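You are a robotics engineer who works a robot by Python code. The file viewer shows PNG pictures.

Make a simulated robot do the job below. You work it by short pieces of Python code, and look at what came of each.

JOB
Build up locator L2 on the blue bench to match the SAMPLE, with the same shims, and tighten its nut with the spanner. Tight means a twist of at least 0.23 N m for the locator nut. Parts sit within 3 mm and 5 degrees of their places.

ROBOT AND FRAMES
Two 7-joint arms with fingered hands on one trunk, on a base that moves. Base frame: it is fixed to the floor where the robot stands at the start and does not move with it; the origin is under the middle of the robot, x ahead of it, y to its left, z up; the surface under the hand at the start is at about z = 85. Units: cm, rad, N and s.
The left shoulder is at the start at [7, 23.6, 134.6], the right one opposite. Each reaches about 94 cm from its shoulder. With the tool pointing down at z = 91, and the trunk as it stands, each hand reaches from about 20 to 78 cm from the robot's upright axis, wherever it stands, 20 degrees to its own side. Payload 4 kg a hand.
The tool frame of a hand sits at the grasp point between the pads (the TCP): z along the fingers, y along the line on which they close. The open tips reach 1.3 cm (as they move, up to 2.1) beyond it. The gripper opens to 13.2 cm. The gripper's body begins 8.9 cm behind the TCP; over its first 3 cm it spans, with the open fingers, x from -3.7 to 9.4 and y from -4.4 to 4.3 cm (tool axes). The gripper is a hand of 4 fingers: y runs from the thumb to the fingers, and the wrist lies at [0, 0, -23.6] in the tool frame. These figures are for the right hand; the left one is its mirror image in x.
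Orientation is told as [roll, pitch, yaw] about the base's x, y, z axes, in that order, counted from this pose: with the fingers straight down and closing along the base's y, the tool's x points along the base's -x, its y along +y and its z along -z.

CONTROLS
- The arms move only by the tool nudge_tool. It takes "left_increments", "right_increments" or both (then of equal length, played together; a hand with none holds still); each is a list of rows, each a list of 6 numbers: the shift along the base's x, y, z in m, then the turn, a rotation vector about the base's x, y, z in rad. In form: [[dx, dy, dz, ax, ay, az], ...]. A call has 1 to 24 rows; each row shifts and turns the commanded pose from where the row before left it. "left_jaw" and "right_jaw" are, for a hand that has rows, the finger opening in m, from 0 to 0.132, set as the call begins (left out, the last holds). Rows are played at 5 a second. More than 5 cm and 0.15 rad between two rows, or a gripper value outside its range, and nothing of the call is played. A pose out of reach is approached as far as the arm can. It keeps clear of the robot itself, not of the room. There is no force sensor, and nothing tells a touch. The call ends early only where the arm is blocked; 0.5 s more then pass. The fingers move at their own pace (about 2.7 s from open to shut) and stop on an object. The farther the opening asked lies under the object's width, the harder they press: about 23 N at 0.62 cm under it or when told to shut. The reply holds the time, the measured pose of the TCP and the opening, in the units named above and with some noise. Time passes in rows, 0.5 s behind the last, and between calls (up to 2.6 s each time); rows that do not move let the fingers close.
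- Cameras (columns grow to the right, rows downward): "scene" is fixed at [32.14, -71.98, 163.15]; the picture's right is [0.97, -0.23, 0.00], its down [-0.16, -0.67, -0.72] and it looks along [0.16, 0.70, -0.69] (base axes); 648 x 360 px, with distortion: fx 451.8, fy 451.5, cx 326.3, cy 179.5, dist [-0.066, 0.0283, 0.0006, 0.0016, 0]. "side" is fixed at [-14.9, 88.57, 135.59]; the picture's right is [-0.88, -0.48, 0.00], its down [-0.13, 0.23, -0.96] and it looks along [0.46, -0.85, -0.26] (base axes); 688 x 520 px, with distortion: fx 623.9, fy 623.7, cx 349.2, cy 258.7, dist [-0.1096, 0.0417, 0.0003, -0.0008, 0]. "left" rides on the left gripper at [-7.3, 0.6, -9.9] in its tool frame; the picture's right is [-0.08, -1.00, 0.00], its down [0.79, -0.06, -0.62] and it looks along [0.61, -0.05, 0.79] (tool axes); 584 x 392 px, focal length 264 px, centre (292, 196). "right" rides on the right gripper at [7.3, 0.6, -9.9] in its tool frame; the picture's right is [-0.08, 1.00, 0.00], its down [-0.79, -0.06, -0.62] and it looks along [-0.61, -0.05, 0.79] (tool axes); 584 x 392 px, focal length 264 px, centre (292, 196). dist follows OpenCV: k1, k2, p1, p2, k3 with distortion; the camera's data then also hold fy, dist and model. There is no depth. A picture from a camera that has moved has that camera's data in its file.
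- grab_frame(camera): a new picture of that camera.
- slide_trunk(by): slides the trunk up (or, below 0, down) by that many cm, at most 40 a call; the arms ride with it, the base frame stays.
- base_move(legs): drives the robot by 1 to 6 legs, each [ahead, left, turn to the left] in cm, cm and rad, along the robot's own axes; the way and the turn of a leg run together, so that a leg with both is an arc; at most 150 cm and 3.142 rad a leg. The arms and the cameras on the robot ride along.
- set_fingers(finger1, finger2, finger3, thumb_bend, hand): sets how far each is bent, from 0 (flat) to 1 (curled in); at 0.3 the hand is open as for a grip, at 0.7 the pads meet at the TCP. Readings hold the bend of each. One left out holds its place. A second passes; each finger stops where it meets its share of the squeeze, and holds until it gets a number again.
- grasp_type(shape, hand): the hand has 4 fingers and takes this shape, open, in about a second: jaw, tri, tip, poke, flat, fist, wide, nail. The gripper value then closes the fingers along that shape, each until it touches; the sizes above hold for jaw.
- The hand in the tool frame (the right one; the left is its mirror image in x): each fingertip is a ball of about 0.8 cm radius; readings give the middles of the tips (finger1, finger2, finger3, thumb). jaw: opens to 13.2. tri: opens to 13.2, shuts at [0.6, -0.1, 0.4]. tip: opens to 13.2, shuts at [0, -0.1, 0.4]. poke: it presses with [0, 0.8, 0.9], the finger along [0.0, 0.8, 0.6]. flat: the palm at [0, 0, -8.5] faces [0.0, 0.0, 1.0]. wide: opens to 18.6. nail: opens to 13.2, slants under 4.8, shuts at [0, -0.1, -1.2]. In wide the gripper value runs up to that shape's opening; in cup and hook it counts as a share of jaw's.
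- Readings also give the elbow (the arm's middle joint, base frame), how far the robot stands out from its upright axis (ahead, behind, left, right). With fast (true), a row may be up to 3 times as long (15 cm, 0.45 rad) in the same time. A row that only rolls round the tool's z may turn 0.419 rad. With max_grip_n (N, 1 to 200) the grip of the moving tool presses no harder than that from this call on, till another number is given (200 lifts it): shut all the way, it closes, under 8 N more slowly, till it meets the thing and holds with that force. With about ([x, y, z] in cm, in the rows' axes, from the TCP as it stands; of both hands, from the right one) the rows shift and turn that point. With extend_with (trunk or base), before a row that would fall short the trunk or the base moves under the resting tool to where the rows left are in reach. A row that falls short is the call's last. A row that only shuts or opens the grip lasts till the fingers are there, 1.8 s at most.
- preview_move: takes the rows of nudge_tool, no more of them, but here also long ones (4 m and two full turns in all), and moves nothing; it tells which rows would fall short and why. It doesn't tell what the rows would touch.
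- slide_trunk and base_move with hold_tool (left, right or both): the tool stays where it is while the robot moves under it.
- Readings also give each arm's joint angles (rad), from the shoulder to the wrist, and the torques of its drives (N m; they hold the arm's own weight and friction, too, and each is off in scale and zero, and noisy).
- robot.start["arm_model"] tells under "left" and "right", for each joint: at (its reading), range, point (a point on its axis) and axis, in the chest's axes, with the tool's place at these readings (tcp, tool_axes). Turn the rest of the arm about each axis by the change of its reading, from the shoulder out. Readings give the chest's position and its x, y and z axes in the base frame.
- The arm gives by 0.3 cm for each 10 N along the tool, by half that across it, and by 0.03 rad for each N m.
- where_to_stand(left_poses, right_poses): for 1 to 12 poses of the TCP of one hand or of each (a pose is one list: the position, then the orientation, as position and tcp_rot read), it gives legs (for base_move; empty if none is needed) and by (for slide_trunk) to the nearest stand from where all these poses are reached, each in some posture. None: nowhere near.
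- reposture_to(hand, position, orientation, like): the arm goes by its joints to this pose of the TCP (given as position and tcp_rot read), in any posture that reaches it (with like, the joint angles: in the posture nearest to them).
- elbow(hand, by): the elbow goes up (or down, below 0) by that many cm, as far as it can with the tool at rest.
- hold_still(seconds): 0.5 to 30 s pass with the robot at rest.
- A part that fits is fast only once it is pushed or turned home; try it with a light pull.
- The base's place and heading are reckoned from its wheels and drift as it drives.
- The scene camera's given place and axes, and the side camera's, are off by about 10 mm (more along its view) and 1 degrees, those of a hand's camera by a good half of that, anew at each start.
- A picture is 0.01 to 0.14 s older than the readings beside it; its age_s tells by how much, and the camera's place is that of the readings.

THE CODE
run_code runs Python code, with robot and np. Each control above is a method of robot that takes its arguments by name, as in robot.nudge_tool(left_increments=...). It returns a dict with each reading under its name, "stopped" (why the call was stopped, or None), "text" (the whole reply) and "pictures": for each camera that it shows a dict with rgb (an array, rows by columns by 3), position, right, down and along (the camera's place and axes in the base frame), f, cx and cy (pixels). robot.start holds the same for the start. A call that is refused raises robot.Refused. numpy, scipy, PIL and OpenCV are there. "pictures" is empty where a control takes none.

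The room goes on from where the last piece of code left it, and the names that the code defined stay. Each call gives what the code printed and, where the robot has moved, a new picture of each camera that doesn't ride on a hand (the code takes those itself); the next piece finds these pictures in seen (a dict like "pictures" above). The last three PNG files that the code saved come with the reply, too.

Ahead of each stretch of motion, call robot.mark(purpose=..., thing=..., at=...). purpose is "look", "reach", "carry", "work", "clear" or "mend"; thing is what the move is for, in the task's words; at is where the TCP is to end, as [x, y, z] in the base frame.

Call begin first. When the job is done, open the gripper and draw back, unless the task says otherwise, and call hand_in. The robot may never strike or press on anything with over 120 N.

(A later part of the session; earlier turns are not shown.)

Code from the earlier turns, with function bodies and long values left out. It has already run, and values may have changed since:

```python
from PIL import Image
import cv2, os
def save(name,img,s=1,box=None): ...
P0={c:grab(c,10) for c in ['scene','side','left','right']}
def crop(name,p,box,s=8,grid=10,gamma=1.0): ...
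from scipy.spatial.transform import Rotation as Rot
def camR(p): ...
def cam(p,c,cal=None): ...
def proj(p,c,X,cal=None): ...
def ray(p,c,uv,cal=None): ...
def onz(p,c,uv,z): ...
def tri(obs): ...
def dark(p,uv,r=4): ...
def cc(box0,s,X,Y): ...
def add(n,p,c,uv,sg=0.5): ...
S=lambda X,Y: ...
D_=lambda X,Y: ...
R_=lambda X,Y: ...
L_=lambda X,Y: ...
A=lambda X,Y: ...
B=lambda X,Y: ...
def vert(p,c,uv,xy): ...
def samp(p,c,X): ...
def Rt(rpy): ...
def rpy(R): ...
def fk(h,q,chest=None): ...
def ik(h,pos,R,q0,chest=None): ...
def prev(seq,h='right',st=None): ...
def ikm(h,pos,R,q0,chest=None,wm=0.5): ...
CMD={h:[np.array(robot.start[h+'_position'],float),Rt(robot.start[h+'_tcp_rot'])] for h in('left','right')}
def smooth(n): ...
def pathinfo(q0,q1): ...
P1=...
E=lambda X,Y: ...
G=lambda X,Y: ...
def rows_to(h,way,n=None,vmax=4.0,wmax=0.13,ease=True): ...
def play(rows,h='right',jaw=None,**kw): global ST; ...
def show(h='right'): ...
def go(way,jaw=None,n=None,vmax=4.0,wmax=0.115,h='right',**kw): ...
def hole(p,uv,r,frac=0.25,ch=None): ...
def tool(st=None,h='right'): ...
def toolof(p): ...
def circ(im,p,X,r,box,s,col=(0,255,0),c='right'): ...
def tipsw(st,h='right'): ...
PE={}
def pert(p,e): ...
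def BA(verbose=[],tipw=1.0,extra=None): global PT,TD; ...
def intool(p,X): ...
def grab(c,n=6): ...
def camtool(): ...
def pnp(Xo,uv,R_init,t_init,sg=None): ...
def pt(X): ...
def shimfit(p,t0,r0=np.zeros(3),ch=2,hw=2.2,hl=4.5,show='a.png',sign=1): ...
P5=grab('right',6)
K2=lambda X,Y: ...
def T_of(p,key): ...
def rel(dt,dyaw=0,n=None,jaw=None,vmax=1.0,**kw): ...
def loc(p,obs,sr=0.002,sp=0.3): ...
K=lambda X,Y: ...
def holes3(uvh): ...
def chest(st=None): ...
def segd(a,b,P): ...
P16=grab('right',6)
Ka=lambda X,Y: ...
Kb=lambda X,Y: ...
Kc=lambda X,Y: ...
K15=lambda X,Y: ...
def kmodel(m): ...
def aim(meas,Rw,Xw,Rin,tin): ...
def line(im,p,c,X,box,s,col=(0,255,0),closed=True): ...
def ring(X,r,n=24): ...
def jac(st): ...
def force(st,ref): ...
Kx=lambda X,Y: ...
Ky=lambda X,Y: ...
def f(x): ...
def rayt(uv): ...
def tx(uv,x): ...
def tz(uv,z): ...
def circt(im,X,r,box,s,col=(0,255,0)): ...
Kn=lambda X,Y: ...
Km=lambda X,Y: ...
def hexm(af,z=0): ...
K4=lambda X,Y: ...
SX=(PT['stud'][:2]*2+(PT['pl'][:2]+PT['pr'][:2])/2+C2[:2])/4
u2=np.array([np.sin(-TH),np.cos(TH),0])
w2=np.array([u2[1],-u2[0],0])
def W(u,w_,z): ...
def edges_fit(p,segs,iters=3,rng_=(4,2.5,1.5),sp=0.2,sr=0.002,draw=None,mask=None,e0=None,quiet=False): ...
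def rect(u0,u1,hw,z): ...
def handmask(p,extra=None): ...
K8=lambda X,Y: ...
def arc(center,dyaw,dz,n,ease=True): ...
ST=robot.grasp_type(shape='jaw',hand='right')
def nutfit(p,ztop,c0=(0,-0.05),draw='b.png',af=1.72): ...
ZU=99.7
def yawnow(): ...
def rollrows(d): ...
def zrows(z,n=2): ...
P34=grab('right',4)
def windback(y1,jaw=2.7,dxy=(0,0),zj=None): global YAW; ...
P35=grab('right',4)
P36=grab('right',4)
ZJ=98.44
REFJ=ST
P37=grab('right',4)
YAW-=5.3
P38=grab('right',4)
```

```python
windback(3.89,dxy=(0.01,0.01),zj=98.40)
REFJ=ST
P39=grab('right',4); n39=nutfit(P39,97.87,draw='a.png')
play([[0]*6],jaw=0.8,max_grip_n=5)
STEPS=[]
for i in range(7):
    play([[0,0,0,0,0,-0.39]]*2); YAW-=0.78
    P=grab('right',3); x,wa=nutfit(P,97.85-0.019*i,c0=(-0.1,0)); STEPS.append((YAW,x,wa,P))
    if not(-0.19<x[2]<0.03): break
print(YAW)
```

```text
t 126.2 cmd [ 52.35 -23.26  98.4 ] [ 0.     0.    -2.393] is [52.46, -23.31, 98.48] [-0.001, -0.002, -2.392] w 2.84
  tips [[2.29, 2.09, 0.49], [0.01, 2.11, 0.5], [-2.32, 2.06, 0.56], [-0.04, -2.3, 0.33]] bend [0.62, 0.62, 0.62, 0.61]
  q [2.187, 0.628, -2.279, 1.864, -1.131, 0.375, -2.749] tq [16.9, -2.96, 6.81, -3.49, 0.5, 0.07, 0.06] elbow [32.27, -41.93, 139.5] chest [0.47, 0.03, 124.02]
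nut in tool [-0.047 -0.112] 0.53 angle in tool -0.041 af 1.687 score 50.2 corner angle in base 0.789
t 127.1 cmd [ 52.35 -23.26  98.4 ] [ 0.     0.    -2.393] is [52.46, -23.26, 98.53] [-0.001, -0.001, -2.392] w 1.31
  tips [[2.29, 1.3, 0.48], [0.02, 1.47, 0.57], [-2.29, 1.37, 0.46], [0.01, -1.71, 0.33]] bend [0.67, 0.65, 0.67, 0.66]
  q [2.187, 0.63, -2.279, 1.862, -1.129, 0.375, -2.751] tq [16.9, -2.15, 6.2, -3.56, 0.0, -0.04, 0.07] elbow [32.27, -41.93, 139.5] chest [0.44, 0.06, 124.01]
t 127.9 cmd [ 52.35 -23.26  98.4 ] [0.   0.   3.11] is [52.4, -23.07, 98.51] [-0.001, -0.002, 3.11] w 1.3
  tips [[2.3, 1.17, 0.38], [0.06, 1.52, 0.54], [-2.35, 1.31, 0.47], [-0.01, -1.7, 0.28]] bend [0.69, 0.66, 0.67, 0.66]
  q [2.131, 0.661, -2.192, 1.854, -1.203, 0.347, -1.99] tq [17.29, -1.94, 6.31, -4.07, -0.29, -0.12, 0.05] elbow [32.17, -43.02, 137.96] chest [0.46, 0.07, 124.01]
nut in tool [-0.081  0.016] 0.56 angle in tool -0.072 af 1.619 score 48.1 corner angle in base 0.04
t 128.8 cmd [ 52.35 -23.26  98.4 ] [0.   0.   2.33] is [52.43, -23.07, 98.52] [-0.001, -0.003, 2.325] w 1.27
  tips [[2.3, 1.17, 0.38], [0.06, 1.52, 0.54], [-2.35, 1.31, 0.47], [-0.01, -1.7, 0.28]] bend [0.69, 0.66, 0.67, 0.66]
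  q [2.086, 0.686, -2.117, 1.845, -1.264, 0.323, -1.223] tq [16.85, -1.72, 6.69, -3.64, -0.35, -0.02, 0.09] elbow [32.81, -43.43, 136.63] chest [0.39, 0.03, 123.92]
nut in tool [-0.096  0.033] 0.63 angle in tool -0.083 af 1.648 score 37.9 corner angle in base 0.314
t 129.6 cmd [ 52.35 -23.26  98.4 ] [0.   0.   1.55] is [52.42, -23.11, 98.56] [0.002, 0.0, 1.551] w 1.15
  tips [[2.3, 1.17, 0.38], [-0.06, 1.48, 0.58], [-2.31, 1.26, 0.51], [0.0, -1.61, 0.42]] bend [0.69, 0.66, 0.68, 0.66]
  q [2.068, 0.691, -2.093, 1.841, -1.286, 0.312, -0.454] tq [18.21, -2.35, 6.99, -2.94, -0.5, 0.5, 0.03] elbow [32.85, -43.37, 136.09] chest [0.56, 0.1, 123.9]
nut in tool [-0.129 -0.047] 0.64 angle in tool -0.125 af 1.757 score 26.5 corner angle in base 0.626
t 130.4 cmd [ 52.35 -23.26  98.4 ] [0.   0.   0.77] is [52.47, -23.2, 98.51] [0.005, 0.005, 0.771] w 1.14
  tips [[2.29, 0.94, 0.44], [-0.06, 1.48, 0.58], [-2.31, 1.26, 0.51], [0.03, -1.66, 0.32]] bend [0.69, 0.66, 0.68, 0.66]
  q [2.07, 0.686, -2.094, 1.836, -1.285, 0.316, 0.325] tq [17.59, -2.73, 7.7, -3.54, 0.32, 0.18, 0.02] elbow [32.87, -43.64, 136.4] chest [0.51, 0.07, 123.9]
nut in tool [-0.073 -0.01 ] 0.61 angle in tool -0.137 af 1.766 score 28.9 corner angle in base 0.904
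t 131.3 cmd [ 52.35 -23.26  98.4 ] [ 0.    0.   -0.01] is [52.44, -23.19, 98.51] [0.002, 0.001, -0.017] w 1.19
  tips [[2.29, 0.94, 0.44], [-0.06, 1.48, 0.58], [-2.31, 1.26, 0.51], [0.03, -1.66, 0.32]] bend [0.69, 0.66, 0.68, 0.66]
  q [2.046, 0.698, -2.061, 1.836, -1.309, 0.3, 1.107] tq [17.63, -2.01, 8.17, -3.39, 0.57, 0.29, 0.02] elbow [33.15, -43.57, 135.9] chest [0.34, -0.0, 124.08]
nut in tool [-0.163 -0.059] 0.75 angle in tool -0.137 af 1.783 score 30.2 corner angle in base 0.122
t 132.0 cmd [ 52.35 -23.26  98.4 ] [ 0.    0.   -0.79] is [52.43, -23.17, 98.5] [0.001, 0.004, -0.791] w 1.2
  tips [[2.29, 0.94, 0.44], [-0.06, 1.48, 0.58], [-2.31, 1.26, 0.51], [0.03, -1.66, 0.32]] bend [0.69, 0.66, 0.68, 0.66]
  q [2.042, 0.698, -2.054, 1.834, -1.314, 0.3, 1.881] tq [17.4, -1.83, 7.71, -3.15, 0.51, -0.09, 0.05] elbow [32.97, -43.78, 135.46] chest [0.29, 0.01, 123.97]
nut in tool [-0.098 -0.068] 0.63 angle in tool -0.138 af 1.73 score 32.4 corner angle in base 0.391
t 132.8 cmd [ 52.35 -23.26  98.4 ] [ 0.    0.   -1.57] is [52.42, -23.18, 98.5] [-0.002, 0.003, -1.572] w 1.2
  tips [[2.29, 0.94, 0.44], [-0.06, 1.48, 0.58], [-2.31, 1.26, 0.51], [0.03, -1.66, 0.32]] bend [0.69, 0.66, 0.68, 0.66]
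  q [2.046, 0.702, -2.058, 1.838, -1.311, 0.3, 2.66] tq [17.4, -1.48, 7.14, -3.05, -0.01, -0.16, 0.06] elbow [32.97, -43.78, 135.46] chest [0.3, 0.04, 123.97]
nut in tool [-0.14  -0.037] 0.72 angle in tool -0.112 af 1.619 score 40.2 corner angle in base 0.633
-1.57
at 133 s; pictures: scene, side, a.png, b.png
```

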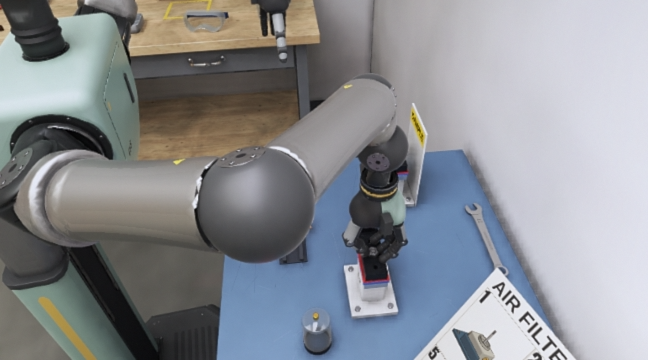

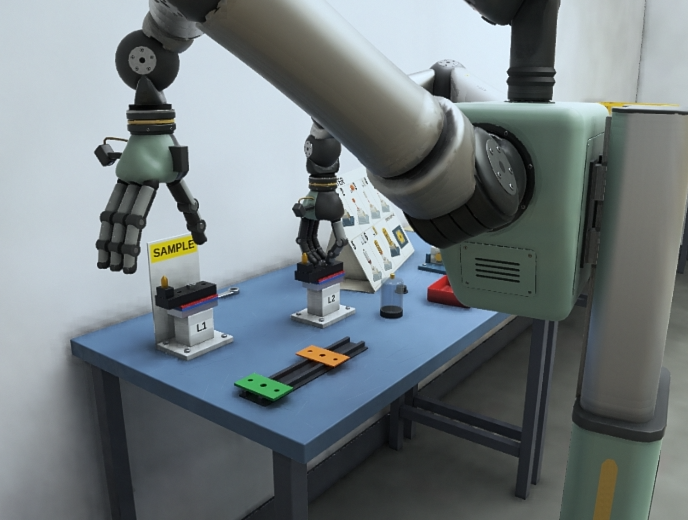

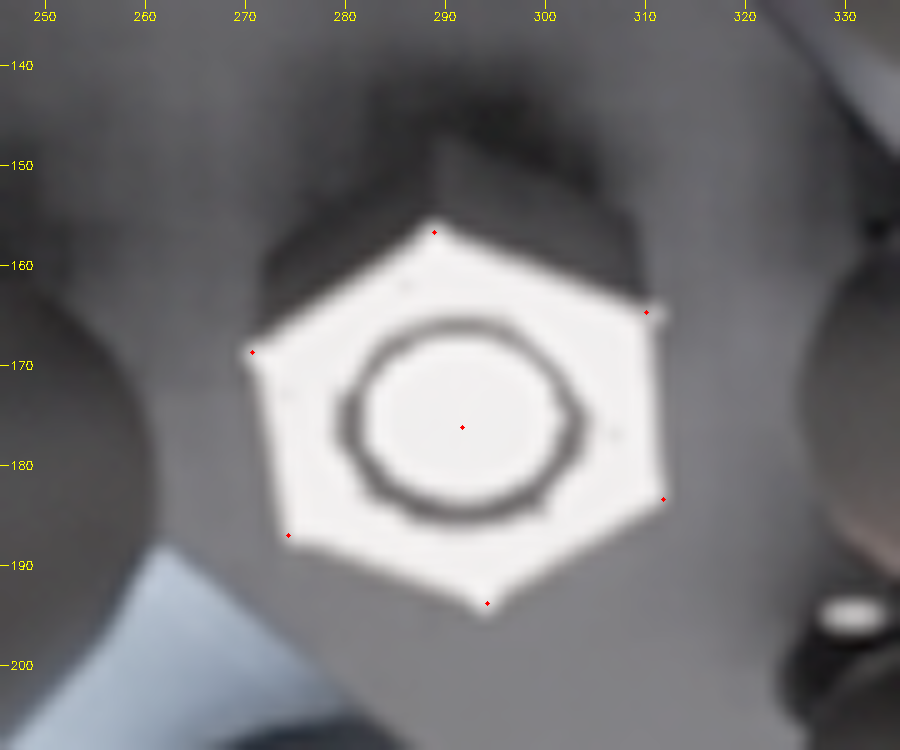

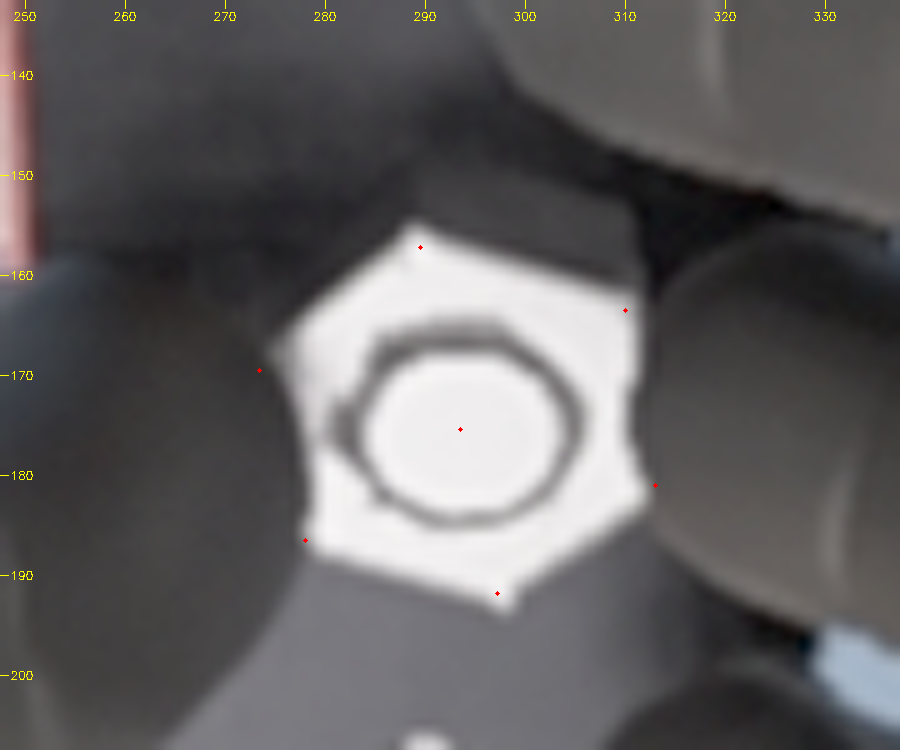

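```python
windback(3.78,zj=98.40)
REFJ=ST
P40=grab('right',4); n40=nutfit(P40,97.76,draw='a.png')
play([[0]*6],jaw=0.8,max_grip_n=5)
STEPS=[]
for i in range(7):
    play([[0,0,0,0,0,-0.39]]*2); YAW-=0.78
    P=grab('right',3); x,wa=nutfit(P,97.75-0.015*i,c0=(-0.1,0)); STEPS.append((YAW,x,wa,P))
    if not(-0.21<x[2]<0.03): break
print(YAW)
```

```text
t 138.5 cmd [ 52.35 -23.26  98.4 ] [ 0.     0.    -2.503] is [52.5, -23.17, 98.49] [0.0, -0.003, -2.509] w 2.73
  tips [[2.35, 2.12, 0.49], [0.02, 2.22, 0.53], [-2.39, 2.07, 0.53], [0.05, -2.34, 0.25]] bend [0.62, 0.62, 0.62, 0.61]
  q [2.173, 0.632, -2.258, 1.857, -1.148, 0.372, -2.639] tq [18.25, -2.47, 7.15, -3.9, 0.12, -0.08, 0.1] elbow [32.31, -41.96, 139.27] chest [0.35, 0.06, 124.15]
nut in tool [-0.125 -0.064] 0.62 angle in tool -0.005 af 1.681 score 50.8 corner angle in base 0.639
t 139.8 cmd [ 52.35 -23.26  98.4 ] [ 0.     0.    -2.503] is [52.4, -23.23, 98.5] [0.0, -0.003, -2.509] w 1.29
  tips [[2.34, 1.25, 0.5], [0.05, 1.53, 0.45], [-2.25, 1.27, 0.51], [0.04, -1.56, 0.24]] bend [0.68, 0.66, 0.67, 0.66]
  q [2.173, 0.632, -2.258, 1.857, -1.148, 0.372, -2.637] tq [18.67, -2.04, 6.72, -4.35, -0.05, -0.15, 0.01] elbow [32.31, -41.96, 139.27] chest [0.33, 0.09, 124.15]
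t 140.8 cmd [ 52.35 -23.26  98.4 ] [0. 0. 3.] is [52.39, -23.26, 98.52] [0.003, 0.002, 2.998] w 1.05
  tips [[2.37, 1.04, 0.48], [0.0, 1.47, 0.64], [-2.31, 1.04, 0.53], [-0.06, -1.42, 0.33]] bend [0.69, 0.66, 0.68, 0.66]
  q [2.108, 0.67, -2.154, 1.85, -1.236, 0.328, -1.883] tq [16.66, -1.57, 6.63, -3.84, -0.29, 0.07, 0.02] elbow [32.73, -43.23, 137.63] chest [0.37, 0.09, 124.15]
nut in tool [-0.142  0.018] 0.77 angle in tool -0.058 af 1.591 score 43.7 corner angle in base 0.962
t 141.7 cmd [ 52.35 -23.26  98.4 ] [0.   0.   2.22] is [52.32, -23.23, 98.53] [0.004, 0.003, 2.217] w 1.06
  tips [[2.37, 1.04, 0.48], [0.02, 1.42, 0.5], [-2.31, 1.04, 0.53], [-0.06, -1.42, 0.33]] bend [0.69, 0.66, 0.69, 0.66]
  q [2.058, 0.693, -2.079, 1.841, -1.299, 0.304, -1.122] tq [16.8, -1.38, 6.47, -2.26, -0.54, 0.39, 0.07] elbow [32.7, -43.59, 136.25] chest [0.31, 0.09, 123.97]
nut in tool [-0.095 -0.062] 0.72 angle in tool -0.072 af 1.689 score 28.8 corner angle in base 0.196
t 142.5 cmd [ 52.35 -23.26  98.4 ] [0.   0.   1.44] is [52.36, -23.23, 98.52] [0.004, 0.004, 1.442] w 1.1
  tips [[2.37, 1.04, 0.48], [0.03, 1.32, 0.5], [-2.31, 1.04, 0.53], [-0.06, -1.42, 0.33]] bend [0.69, 0.66, 0.69, 0.66]
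  q [2.053, 0.693, -2.068, 1.836, -1.307, 0.305, -0.351] tq [16.72, -2.35, 6.39, -3.22, -0.28, 0.23, 0.06] elbow [32.84, -43.72, 135.88] chest [0.33, -0.02, 123.99]
nut in tool [-0.089  0.008] 0.68 angle in tool -0.206 af 1.755 score 22.7 corner angle in base 0.597
t 143.4 cmd [ 52.35 -23.26  98.4 ] [0.   0.   0.66] is [52.46, -23.24, 98.62] [0.001, 0.005, 0.659] w 0.99
  tips [[2.37, 1.04, 0.48], [-0.03, 1.44, 0.49], [-2.31, 1.04, 0.53], [0.06, -1.3, 0.29]] bend [0.69, 0.67, 0.69, 0.67]
  q [2.044, 0.696, -2.056, 1.833, -1.318, 0.302, 0.428] tq [17.57, -1.78, 7.35, -3.24, 0.03, 0.34, -0.01] elbow [32.98, -43.76, 135.73] chest [0.35, 0.11, 124.0]
nut in tool [-0.159 -0.043] 0.79 angle in tool -0.446 af 1.777 score 20.1 corner angle in base 0.057
0.6599999999999997
at 143 s; pictures: scene, side, a.png, b.png
```

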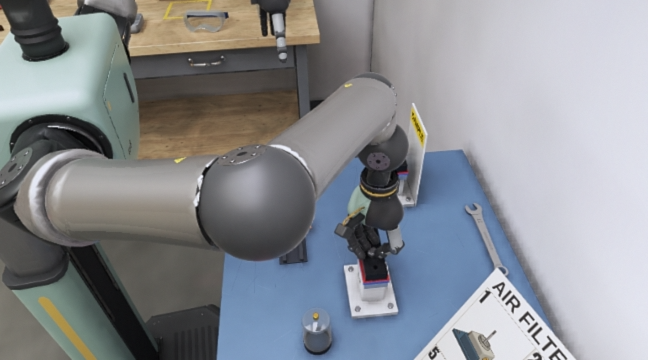

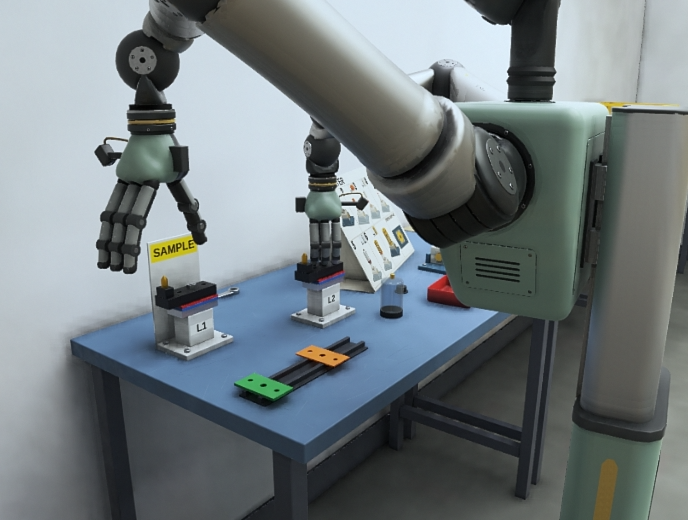

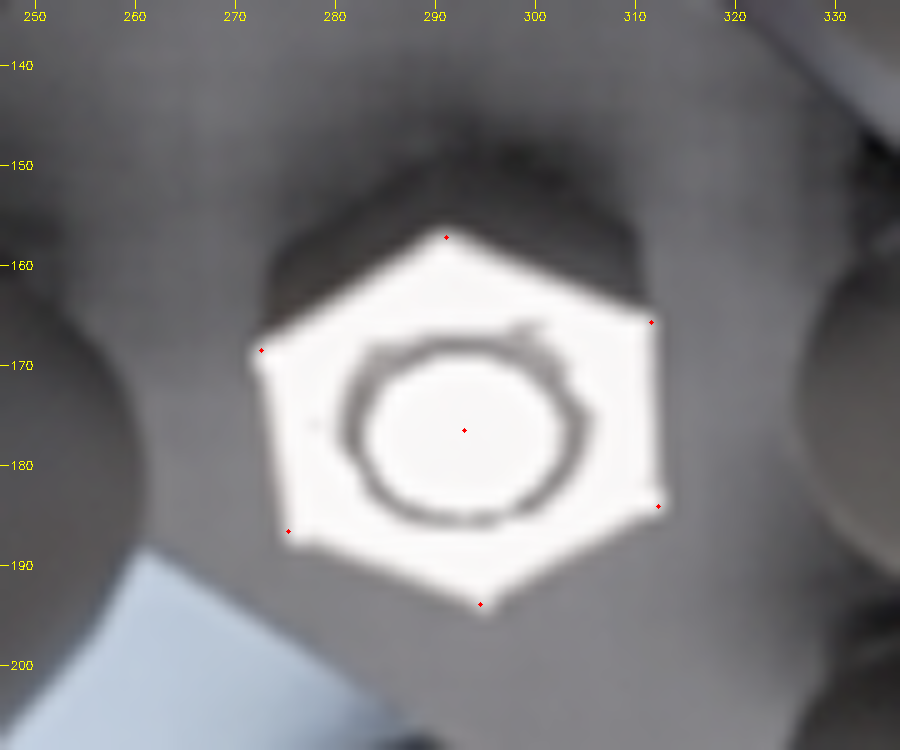

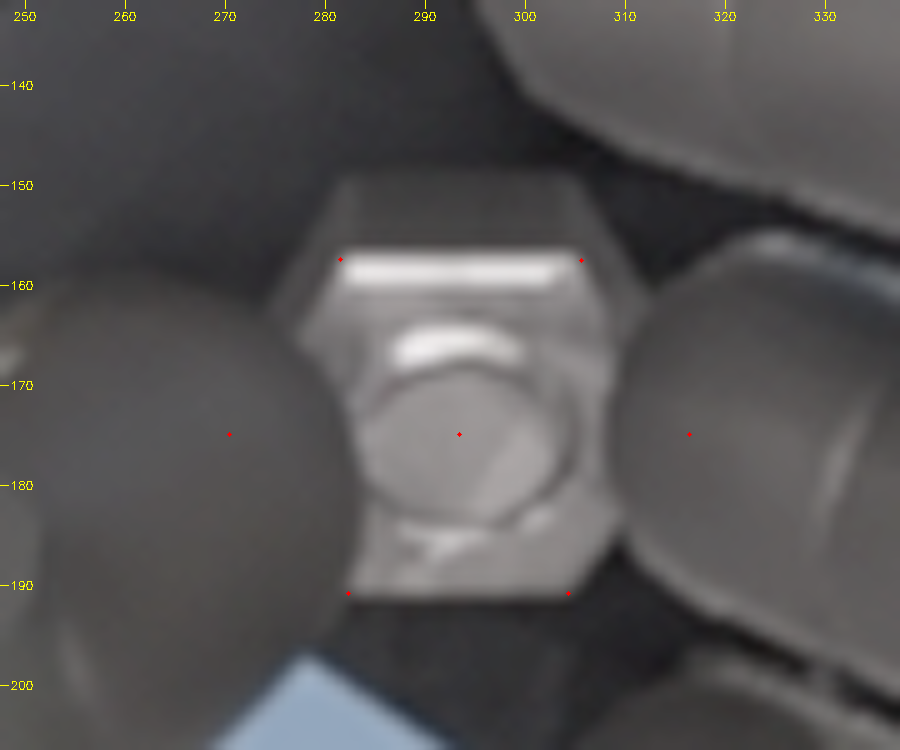

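```python
play([[0,0,-0.0008,0,0,-0.1],[0,0,0,0,0,-0.3],[0,0,0,0,0,-0.25]]); YAW-=0.65; print(force(ST,REFJ))
P41=grab('right',4); x,wa=nutfit(P41,97.72,c0=(-0.1,0))
```

```text
t 144.4 cmd [ 52.35 -23.26  98.32] [0.   0.   0.01] is [52.47, -23.07, 98.6] [-0.001, 0.004, 0.015] w 0.87
  tips [[2.29, 0.87, 0.53], [0.01, 1.27, 0.44], [-2.31, 1.0, 0.45], [-0.08, -1.06, 0.22]] bend [0.7, 0.67, 0.69, 0.67]
  q [2.053, 0.691, -2.073, 1.833, -1.302, 0.307, 1.077] tq [15.98, -1.62, 6.54, -2.9, 0.07, 0.02, 0.11] elbow [32.98, -43.43, 136.0] chest [0.31, 0.14, 124.16]
[ 0.548 -0.114  3.555]
nut in tool [-0.087 -0.097] 0.84 angle in tool -0.071 af 1.767 score 18.3 corner angle in base 0.083
at 144 s; pictures: scene, side, b.png
```

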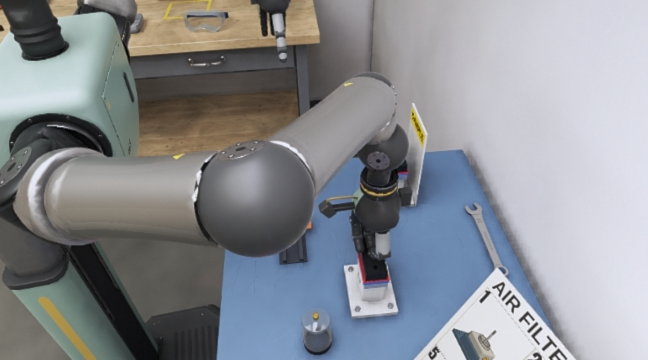

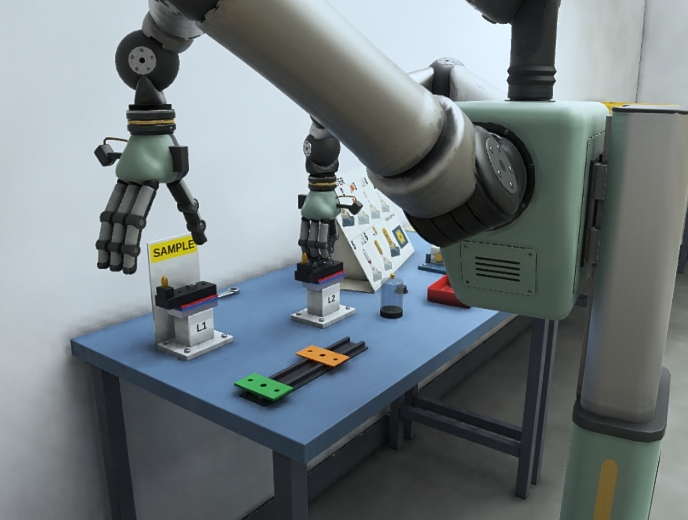

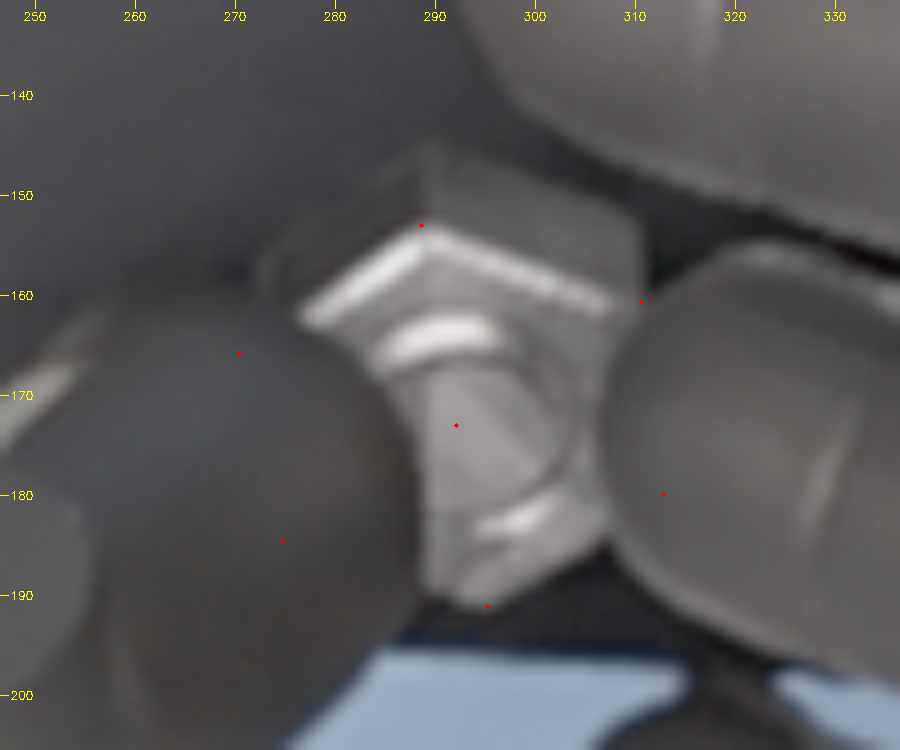

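```python
robot.mark(purpose='clear',thing='locator nut',at=[52.35,-23.26,103.5])
play([[0,0,0.001,0,0,0],[0]*6,[0,0,0.01,0,0,0],[0,0,0.02,0,0,0],[0,0,0.02,0,0,0]],jaw=3.2,max_grip_n=20)
P42=grab('right',8); x,wa=nutfit(P42,97.78,c0=(-0.1,0)); NUT0=wa
crop('a.png',P42,(0,0,584,392),2,gamma=0.7,grid=20)
Sd=grab('side',16); Sc=grab('scene',16)
crop('c.png',Sd,(300,400,400,510),10,gamma=0.5)
```

```text
t 146.0 cmd [ 52.35 -23.26 103.42] [0.   0.   0.01] is [52.57, -23.16, 103.49] [-0.002, -0.002, 0.008] w 3.36
  tips [[2.31, 2.29, 0.56], [0.0, 2.41, 0.44], [-2.35, 2.42, 0.51], [0.03, -2.55, 0.29]] bend [0.61, 0.6, 0.61, 0.6]
  q [2.208, 0.66, -2.14, 1.833, -1.299, 0.429, 1.082] tq [17.66, -3.1, 7.41, -4.77, 0.02, -0.02, 0.08] elbow [31.11, -42.54, 139.81] chest [0.58, 0.08, 124.0]
nut in tool [ 0.143 -0.012] 5.67 angle in tool -0.053 af 1.76 score 47.4 corner angle in base 0.059
at 146 s; pictures: scene, side, b.png, a.png, c.png
```

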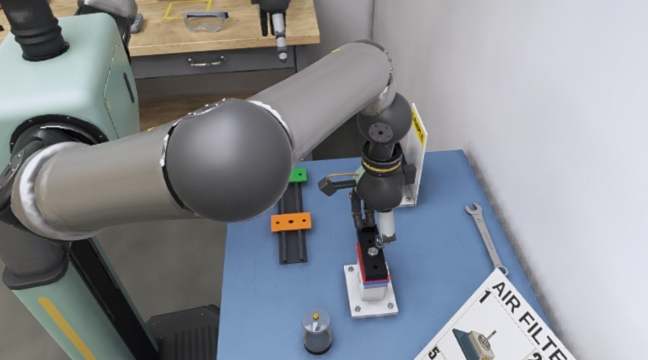

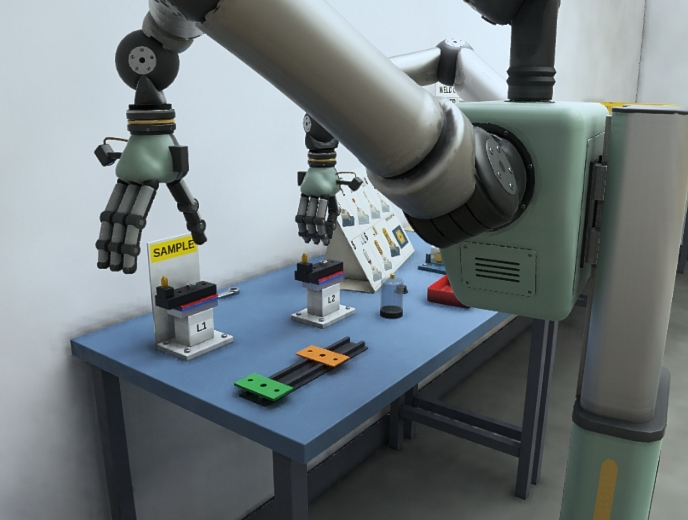

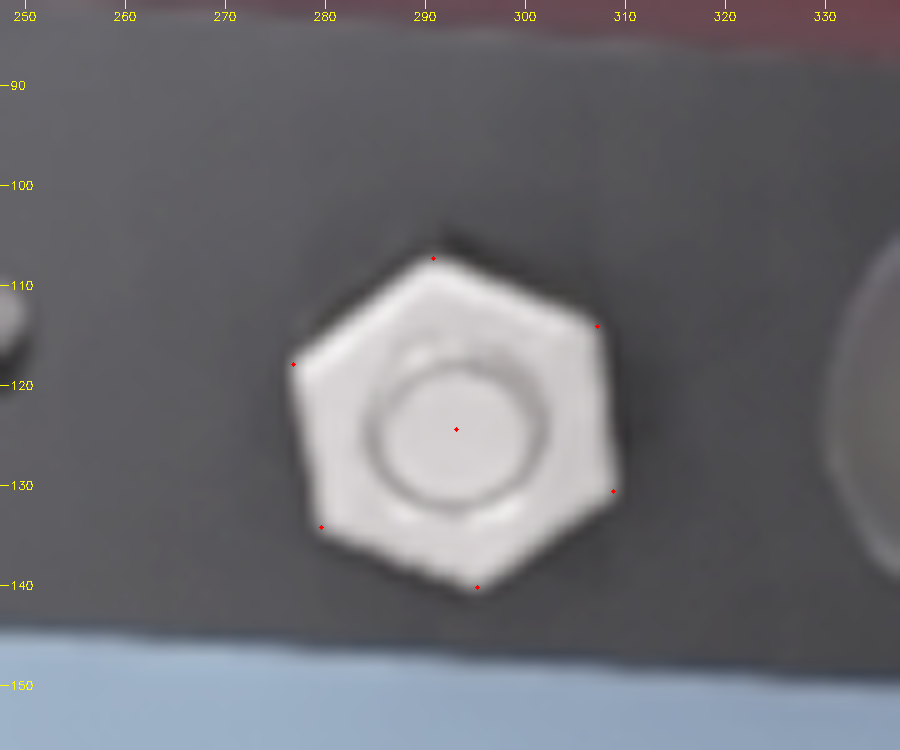

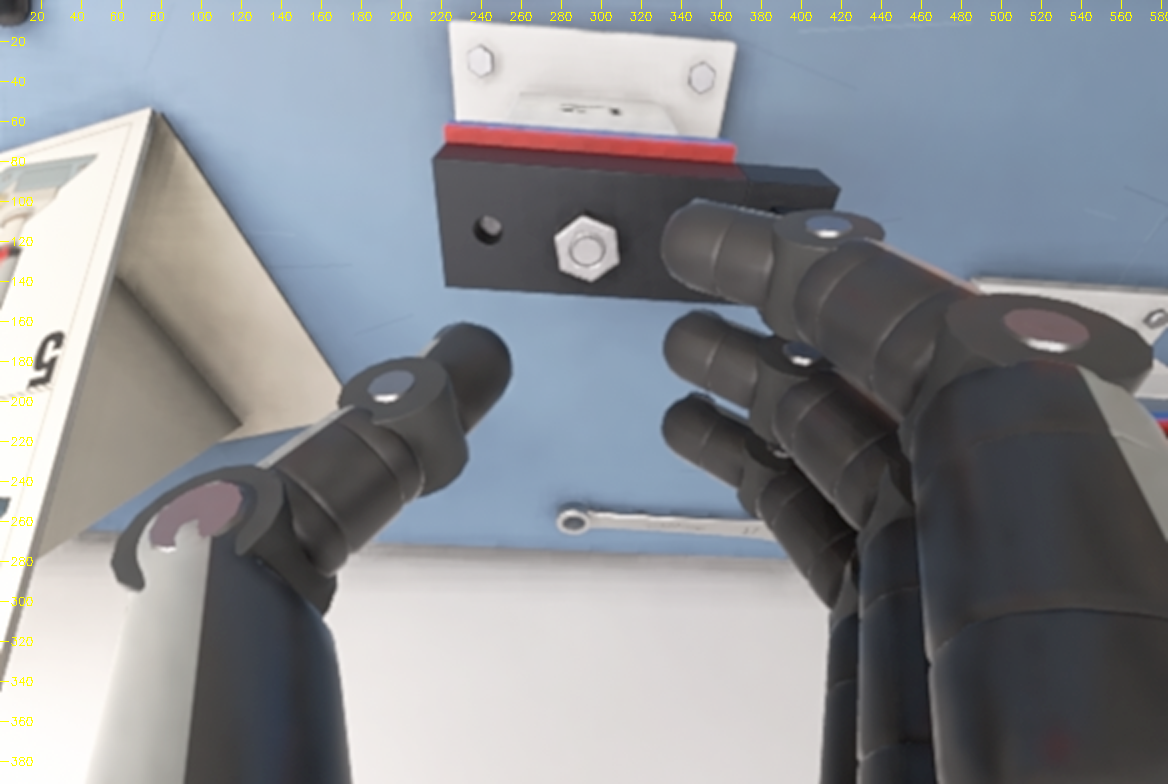

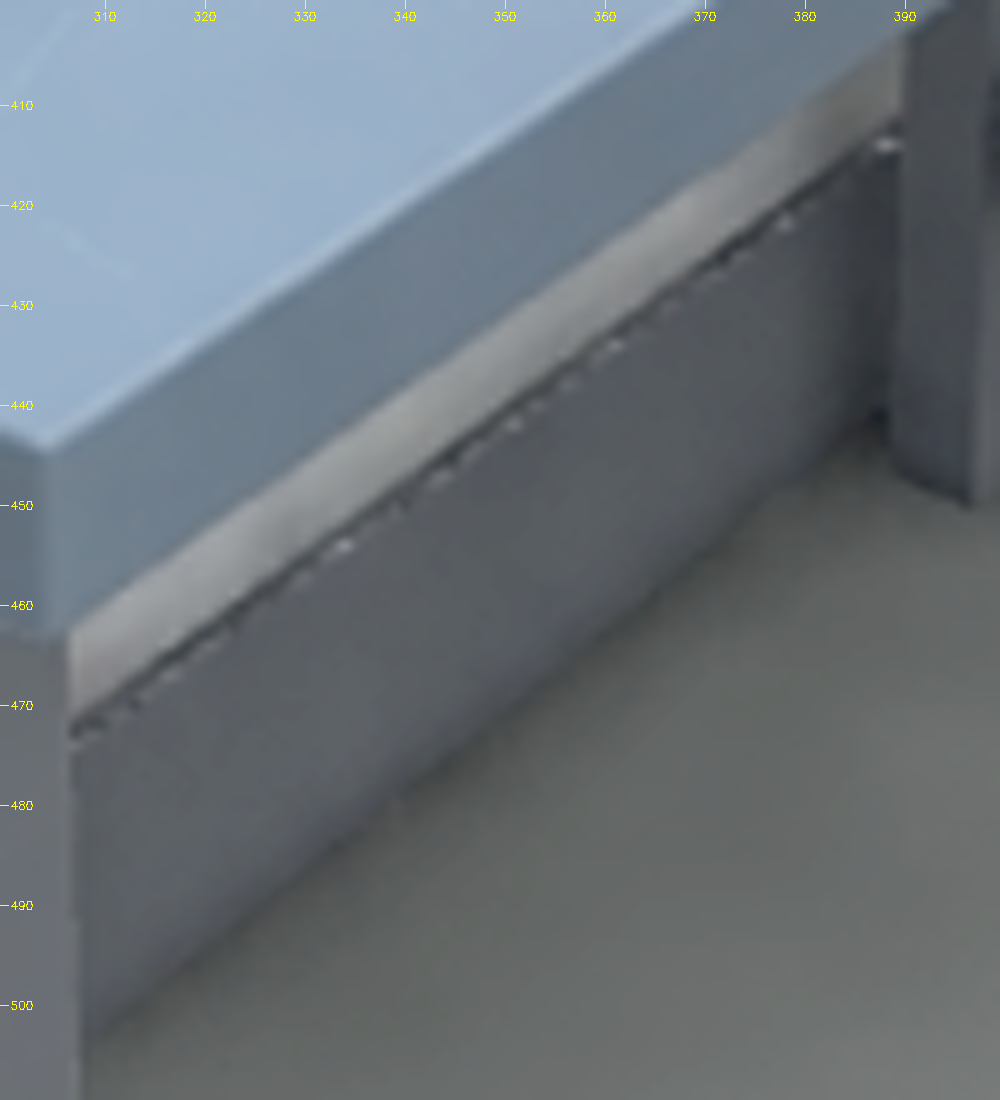

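```python
Kw=lambda X,Y:cc((300,400),10,X,Y)
def onw(p,c,uv,wv): o_,d=ray(p,c,uv); return o_+d*(wv-o_@w2)/(d@w2)
wf=np.mean([onz(Sd,'side',Kw(*v),0)@w2 for v in [(120,1017),(400,795),(700,556)]]); print('skirting foot',[onz(Sd,'side',Kw(*v),0)@w2 for v in [(120,1017),(400,795),(700,556)]])
hs=[onw(Sd,'side',Kw(*v),wf)[2] for v in [(345,546),(515,424),(613,346),(786,222)]]; print('top',hs)
print('wall',[onz(Sd,'side',Kw(*v),np.mean(hs))@w2 for v in [(170,652),(450,452),(720,250)]])
q=pert(P5,PE['r5']); print('bench rear',[onz(q,'right',uv,85.07)@w2 for uv in [(160,302),(420,292)]],[onz(P42,'right',uv,85.07)@w2 for uv in [(200,272),(400,279)]], onz(Sc,'scene',(462,150),85.07)@w2,onz(Sd,'side',(71,339),85.07)@w2)
print('spanner',PT['ring'],PT['ring']@w2,PT['jaw'],PT['jaw']@w2)
def ortho(p,c,cen,z,hu,hw,res=0.03):
    us=np.arange(-hu,hu,res); ws=np.arange(-hw,hw,res)
    X=np.r_[cen[:2],z][None,None]+us[None,:,None]*u2+ws[:,None,None]*w2
    return np.clip(samp(p,c,X),0,255).astype(np.uint8)
cen=(PT['ring']+PT['jaw'])/2; print(cen)
ims=[ortho(p,c,cen,85.6,11.5,2.6,0.02) for p,c in [(Sc,'scene'),(pert(P0['right'],PE['r0']),'right'),(pert(P1,PE['r1']),'right'),(pert(P5,PE['r5']),'right')]]
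im=np.vstack(ims)
for k in range(-11,12): cv2.putText(im,str(k),(int((k+11.5)/0.02)-5,14),0,0.45,(255,255,0),1)
Image.fromarray(im).save('a.png')
crop('b.png',P16,(515,0,584,100),9,gamma=0.8); crop('c.png',P1,(140,245,270,310),9,gamma=0.8)
```

```text
skirting foot [np.float64(88.39385459987427), np.float64(88.41381250889464), np.float64(88.4230065354409)]
top [np.float64(11.977184612943276), np.float64(11.833315345295631), np.float64(12.062004256620412), np.float64(11.872422563415228)]
wall [np.float64(89.27797240704062), np.float64(89.08527411422439), np.float64(89.20663453621194)]
bench rear [np.float64(90.27262742341435), np.float64(90.35892489234259)] [np.float64(88.0246754595831), np.float64(87.5698517421887)] 87.88870746025486 87.53151920305336
spanner [ 80.038 -26.039  86.076] 82.82950928839456 [82.727 -8.541 85.706] 83.12088288697564
[ 81.382 -17.29   85.891]
at 146 s; pictures: a.png, b.png, c.png
```

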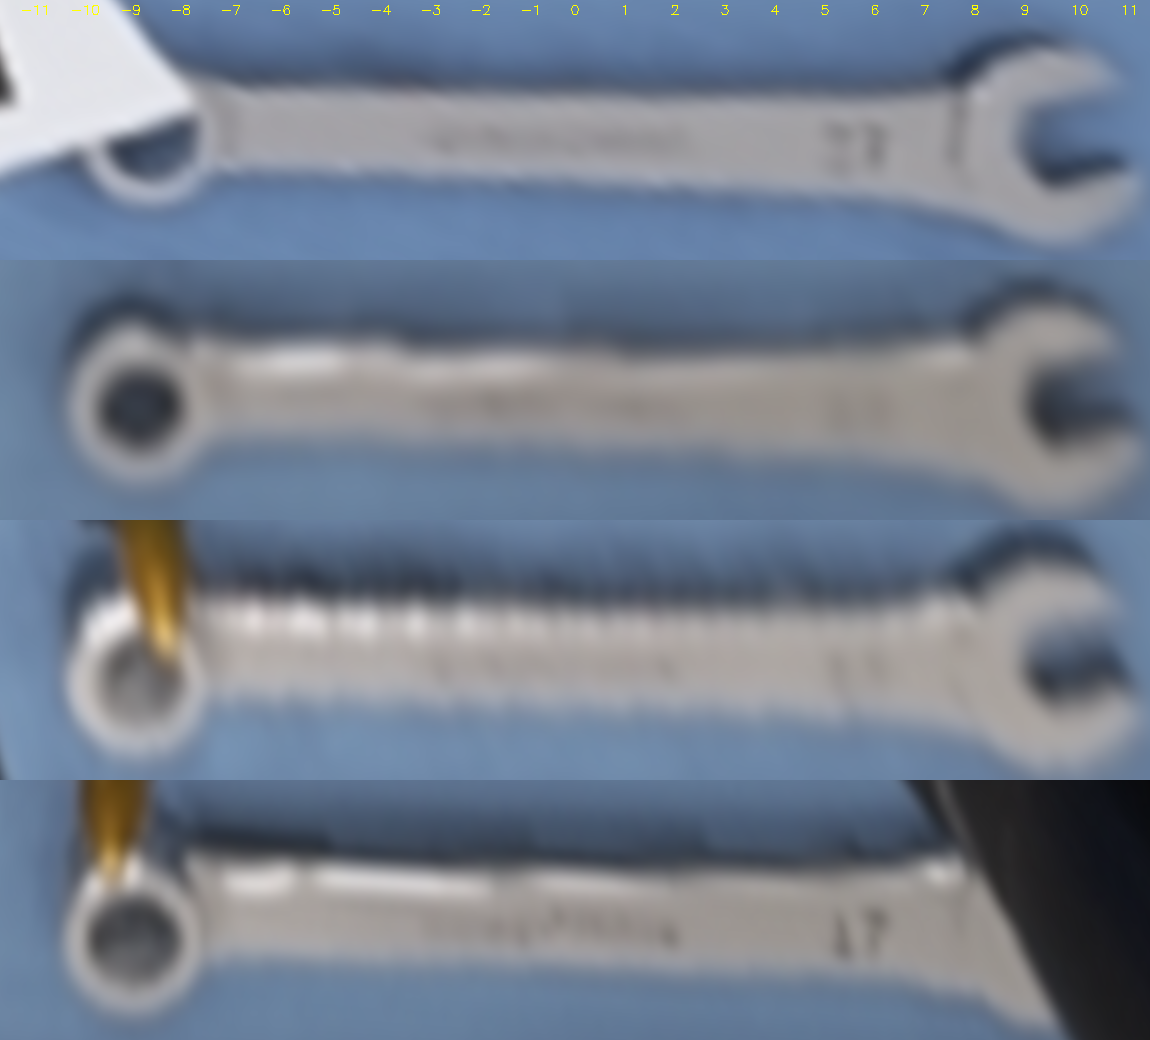

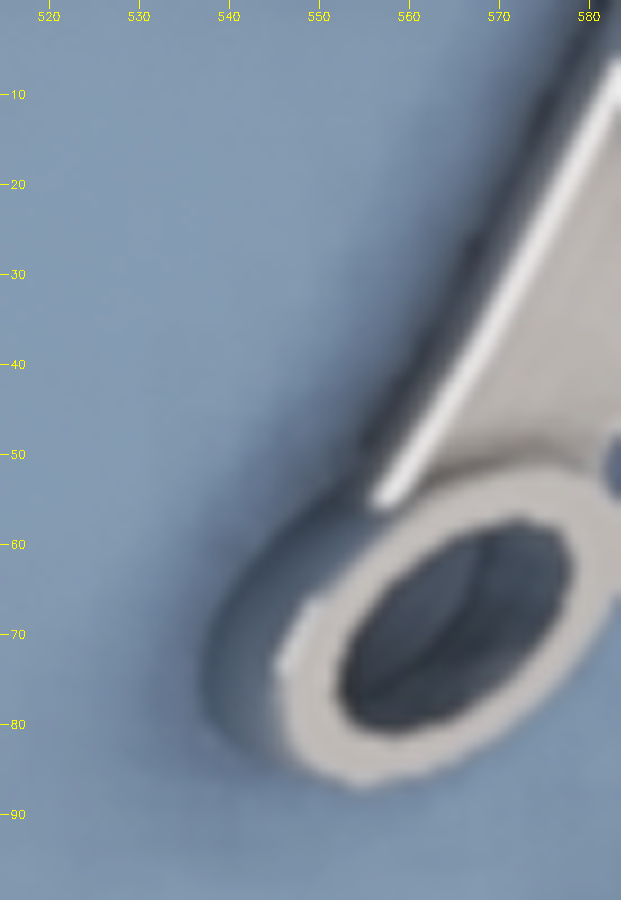

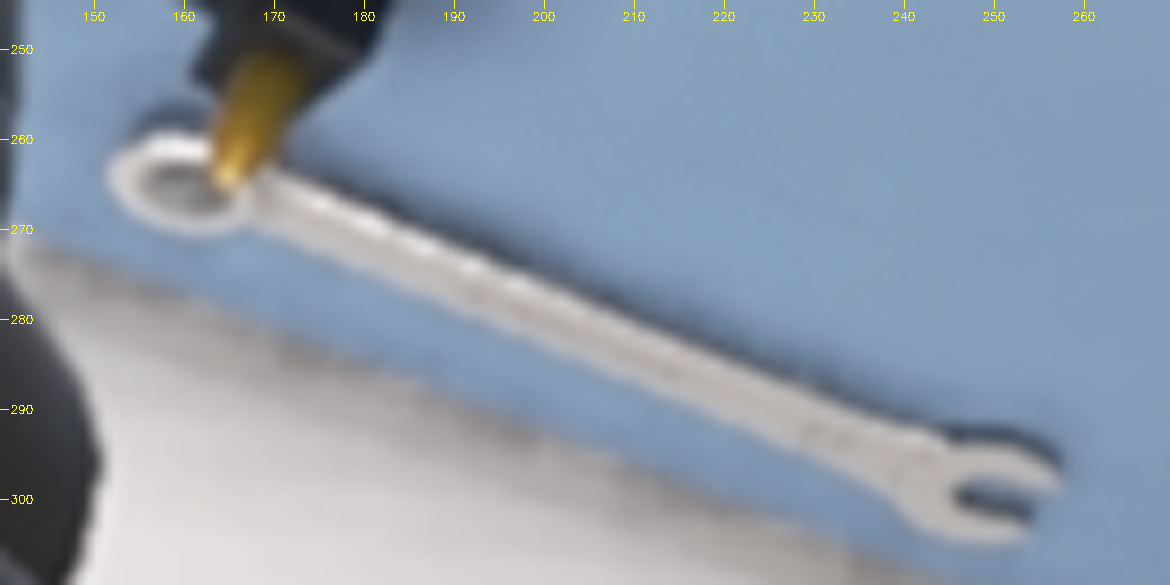

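```python
def chestat(dx,dy,turn,dz):
    c0,A0=chest(); Rz=Rot.from_rotvec([0,0,turn]).as_matrix(); b0=np.array([-0.33,0,0])
    return b0+Rz@(c0-b0)+[dx,dy,dz],Rz@A0
def tcp_phi(phi,r=8.4,z=96.9): return np.r_[SX+r*np.array([np.cos(phi),np.sin(phi)]),z],phi-np.pi
qn=np.array(ST['right_joint angles'])
for cand in [(7,-3,0.2,0),(6,-3,0.2,0),(6,-3,0.15,-8),(5,-2,0.15,-14),(8,-6,0.0,-14),(6,-8,0.25,-5),(4,-4,0.3,-5)]:
    ch=chestat(*cand); out=[]
    for nm,(pos,yaw) in [('sp',(np.array([79.4,-15.7,84.8]),1.45))]+[(str(a_),tcp_phi(np.radians(a_))) for a_ in (228,190,168,130)]+[(str(a_),(tcp_phi(np.radians(a_))[0],np.radians(a_)+np.pi)) for a_ in (40,-12,-40)]:
        q,e,m=ikm('right',pos,Rt([0,0,yaw]),np.r_[qn[:6],1.4-yaw],ch); out.append(f"{nm}: e{e:.1f} m{m:.2f} q4={q[3]:.2f}")
    print(cand,' | '.join(out))
print('rear right leg foot',onz(Sd,'side',Kw(972,505),0),onz(Sd,'side',Kw(972,505),0)@w2,onz(Sd,'side',Kw(890,470),0)@w2,'bench corner',onz(Sd,'side',Kw(48,443),85.07))
```

```text
(7, -3, 0.2, 0) sp: e0.0 m0.32 q4=0.84 | 228: e0.0 m0.03 q4=2.46 | 190: e1.9 m0.03 q4=2.48 | 168: e1.7 m0.03 q4=2.48 | 130: e0.0 m0.07 q4=2.44 | 40: e0.0 m0.28 q4=2.02 | -12: e0.0 m0.20 q4=1.97 | -40: e0.0 m0.13 q4=2.02
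(6, -3, 0.2, 0) sp: e0.0 m0.31 q4=0.73 | 228: e0.0 m0.03 q4=2.43 | 190: e1.2 m0.03 q4=2.48 | 168: e1.0 m0.03 q4=2.48 | 130: e0.0 m0.11 q4=2.41 | 40: e0.0 m0.28 q4=1.99 | -12: e0.0 m0.20 q4=1.93 | -40: e0.0 m0.14 q4=1.98
(6, -3, 0.15, -8) sp: e0.0 m0.25 q4=0.72 | 228: e0.0 m0.03 q4=2.38 | 190: e0.2 m0.03 q4=2.48 | 168: e0.1 m0.03 q4=2.48 | 130: e0.0 m0.15 q4=2.36 | 40: e0.0 m0.28 q4=1.94 | -12: e0.0 m0.19 q4=1.88 | -40: e0.0 m0.13 q4=1.94
(5, -2, 0.15, -14) sp: e0.0 m0.10 q4=0.66 | 228: e0.0 m0.03 q4=2.29 | 190: e0.0 m0.03 q4=2.40 | 168: e0.0 m0.12 q4=2.40 | 130: e0.0 m0.23 q4=2.28 | 40: e0.0 m0.24 q4=1.86 | -12: e0.0 m0.13 q4=1.78 | -40: e0.0 m0.06 q4=1.84
(8, -6, 0.0, -14) sp: e0.2 m0.03 q4=0.54 | 228: e0.0 m0.18 q4=2.30 | 190: e0.0 m0.13 q4=2.38 | 168: e0.0 m0.15 q4=2.36 | 130: e0.0 m0.29 q4=2.22 | 40: e0.0 m0.35 q4=1.81 | -12: e0.0 m0.28 q4=1.78 | -40: e0.0 m0.25 q4=1.86
(6, -8, 0.25, -5) sp: e0.0 m0.28 q4=0.84 | 228: e0.0 m0.03 q4=2.48 | 190: e1.9 m0.03 q4=2.48 | 168: e1.2 m0.03 q4=2.48 | 130: e0.0 m0.11 q4=2.40 | 40: e0.0 m0.29 q4=2.00 | -12: e0.0 m0.20 q4=1.97 | -40: e0.0 m0.13 q4=2.04
(4, -4, 0.3, -5) sp: e0.0 m0.26 q4=0.82 | 228: e2.3 m0.03 q4=2.42 | 190: e1.4 m0.03 q4=2.48 | 168: e1.2 m0.03 q4=2.48 | 130: e0.0 m0.10 q4=2.41 | 40: e0.0 m0.20 q4=1.99 | -12: e0.0 m0.09 q4=1.92 | -40: e0.0 m0.03 q4=1.98
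rear right leg foot [  68.538 -103.812    0.   ] 81.97989088932648 85.84855466521662 bench corner [28.414 22.469 85.07 ]
at 146 s; pictures: none, as the robot has not moved
```

```python
robot.mark(purpose='reach',thing='spanner',at=[79.4,-15.7,85.0])
old=ST
ST=robot.base_move(legs=[[6.0,-3.6,0.2]]); print(ST['stopped'],ST['robot x, y, heading'])
CMD['right']=[np.array(ST['right_position'])-[0.1,0.08,0.05],Rt([0,0,ST['right_tcp_rot'][2]])]; show()
P43=grab('right',6); crop('a.png',P43,(0,0,584,392),2,gamma=0.7,grid=20)
```

```text
None [6.42, -2.89, 0.198]
t 147.6 cmd [ 62.44 -15.49 103.27] [0.    0.    0.202] is [62.54, -15.41, 103.32] [-0.003, 0.001, 0.202] w 3.36
  tips [[2.31, 2.29, 0.56], [0.0, 2.41, 0.44], [-2.35, 2.42, 0.51], [0.03, -2.55, 0.29]] bend [0.61, 0.6, 0.61, 0.6]
  q [2.206, 0.658, -2.14, 1.831, -1.299, 0.431, 1.084] tq [18.75, -2.14, 7.71, -3.98, 0.01, -0.01, 0.08] elbow [45.68, -38.91, 139.95] chest [6.9, -2.97, 124.01]
at 148 s; pictures: scene, side, a.png
```

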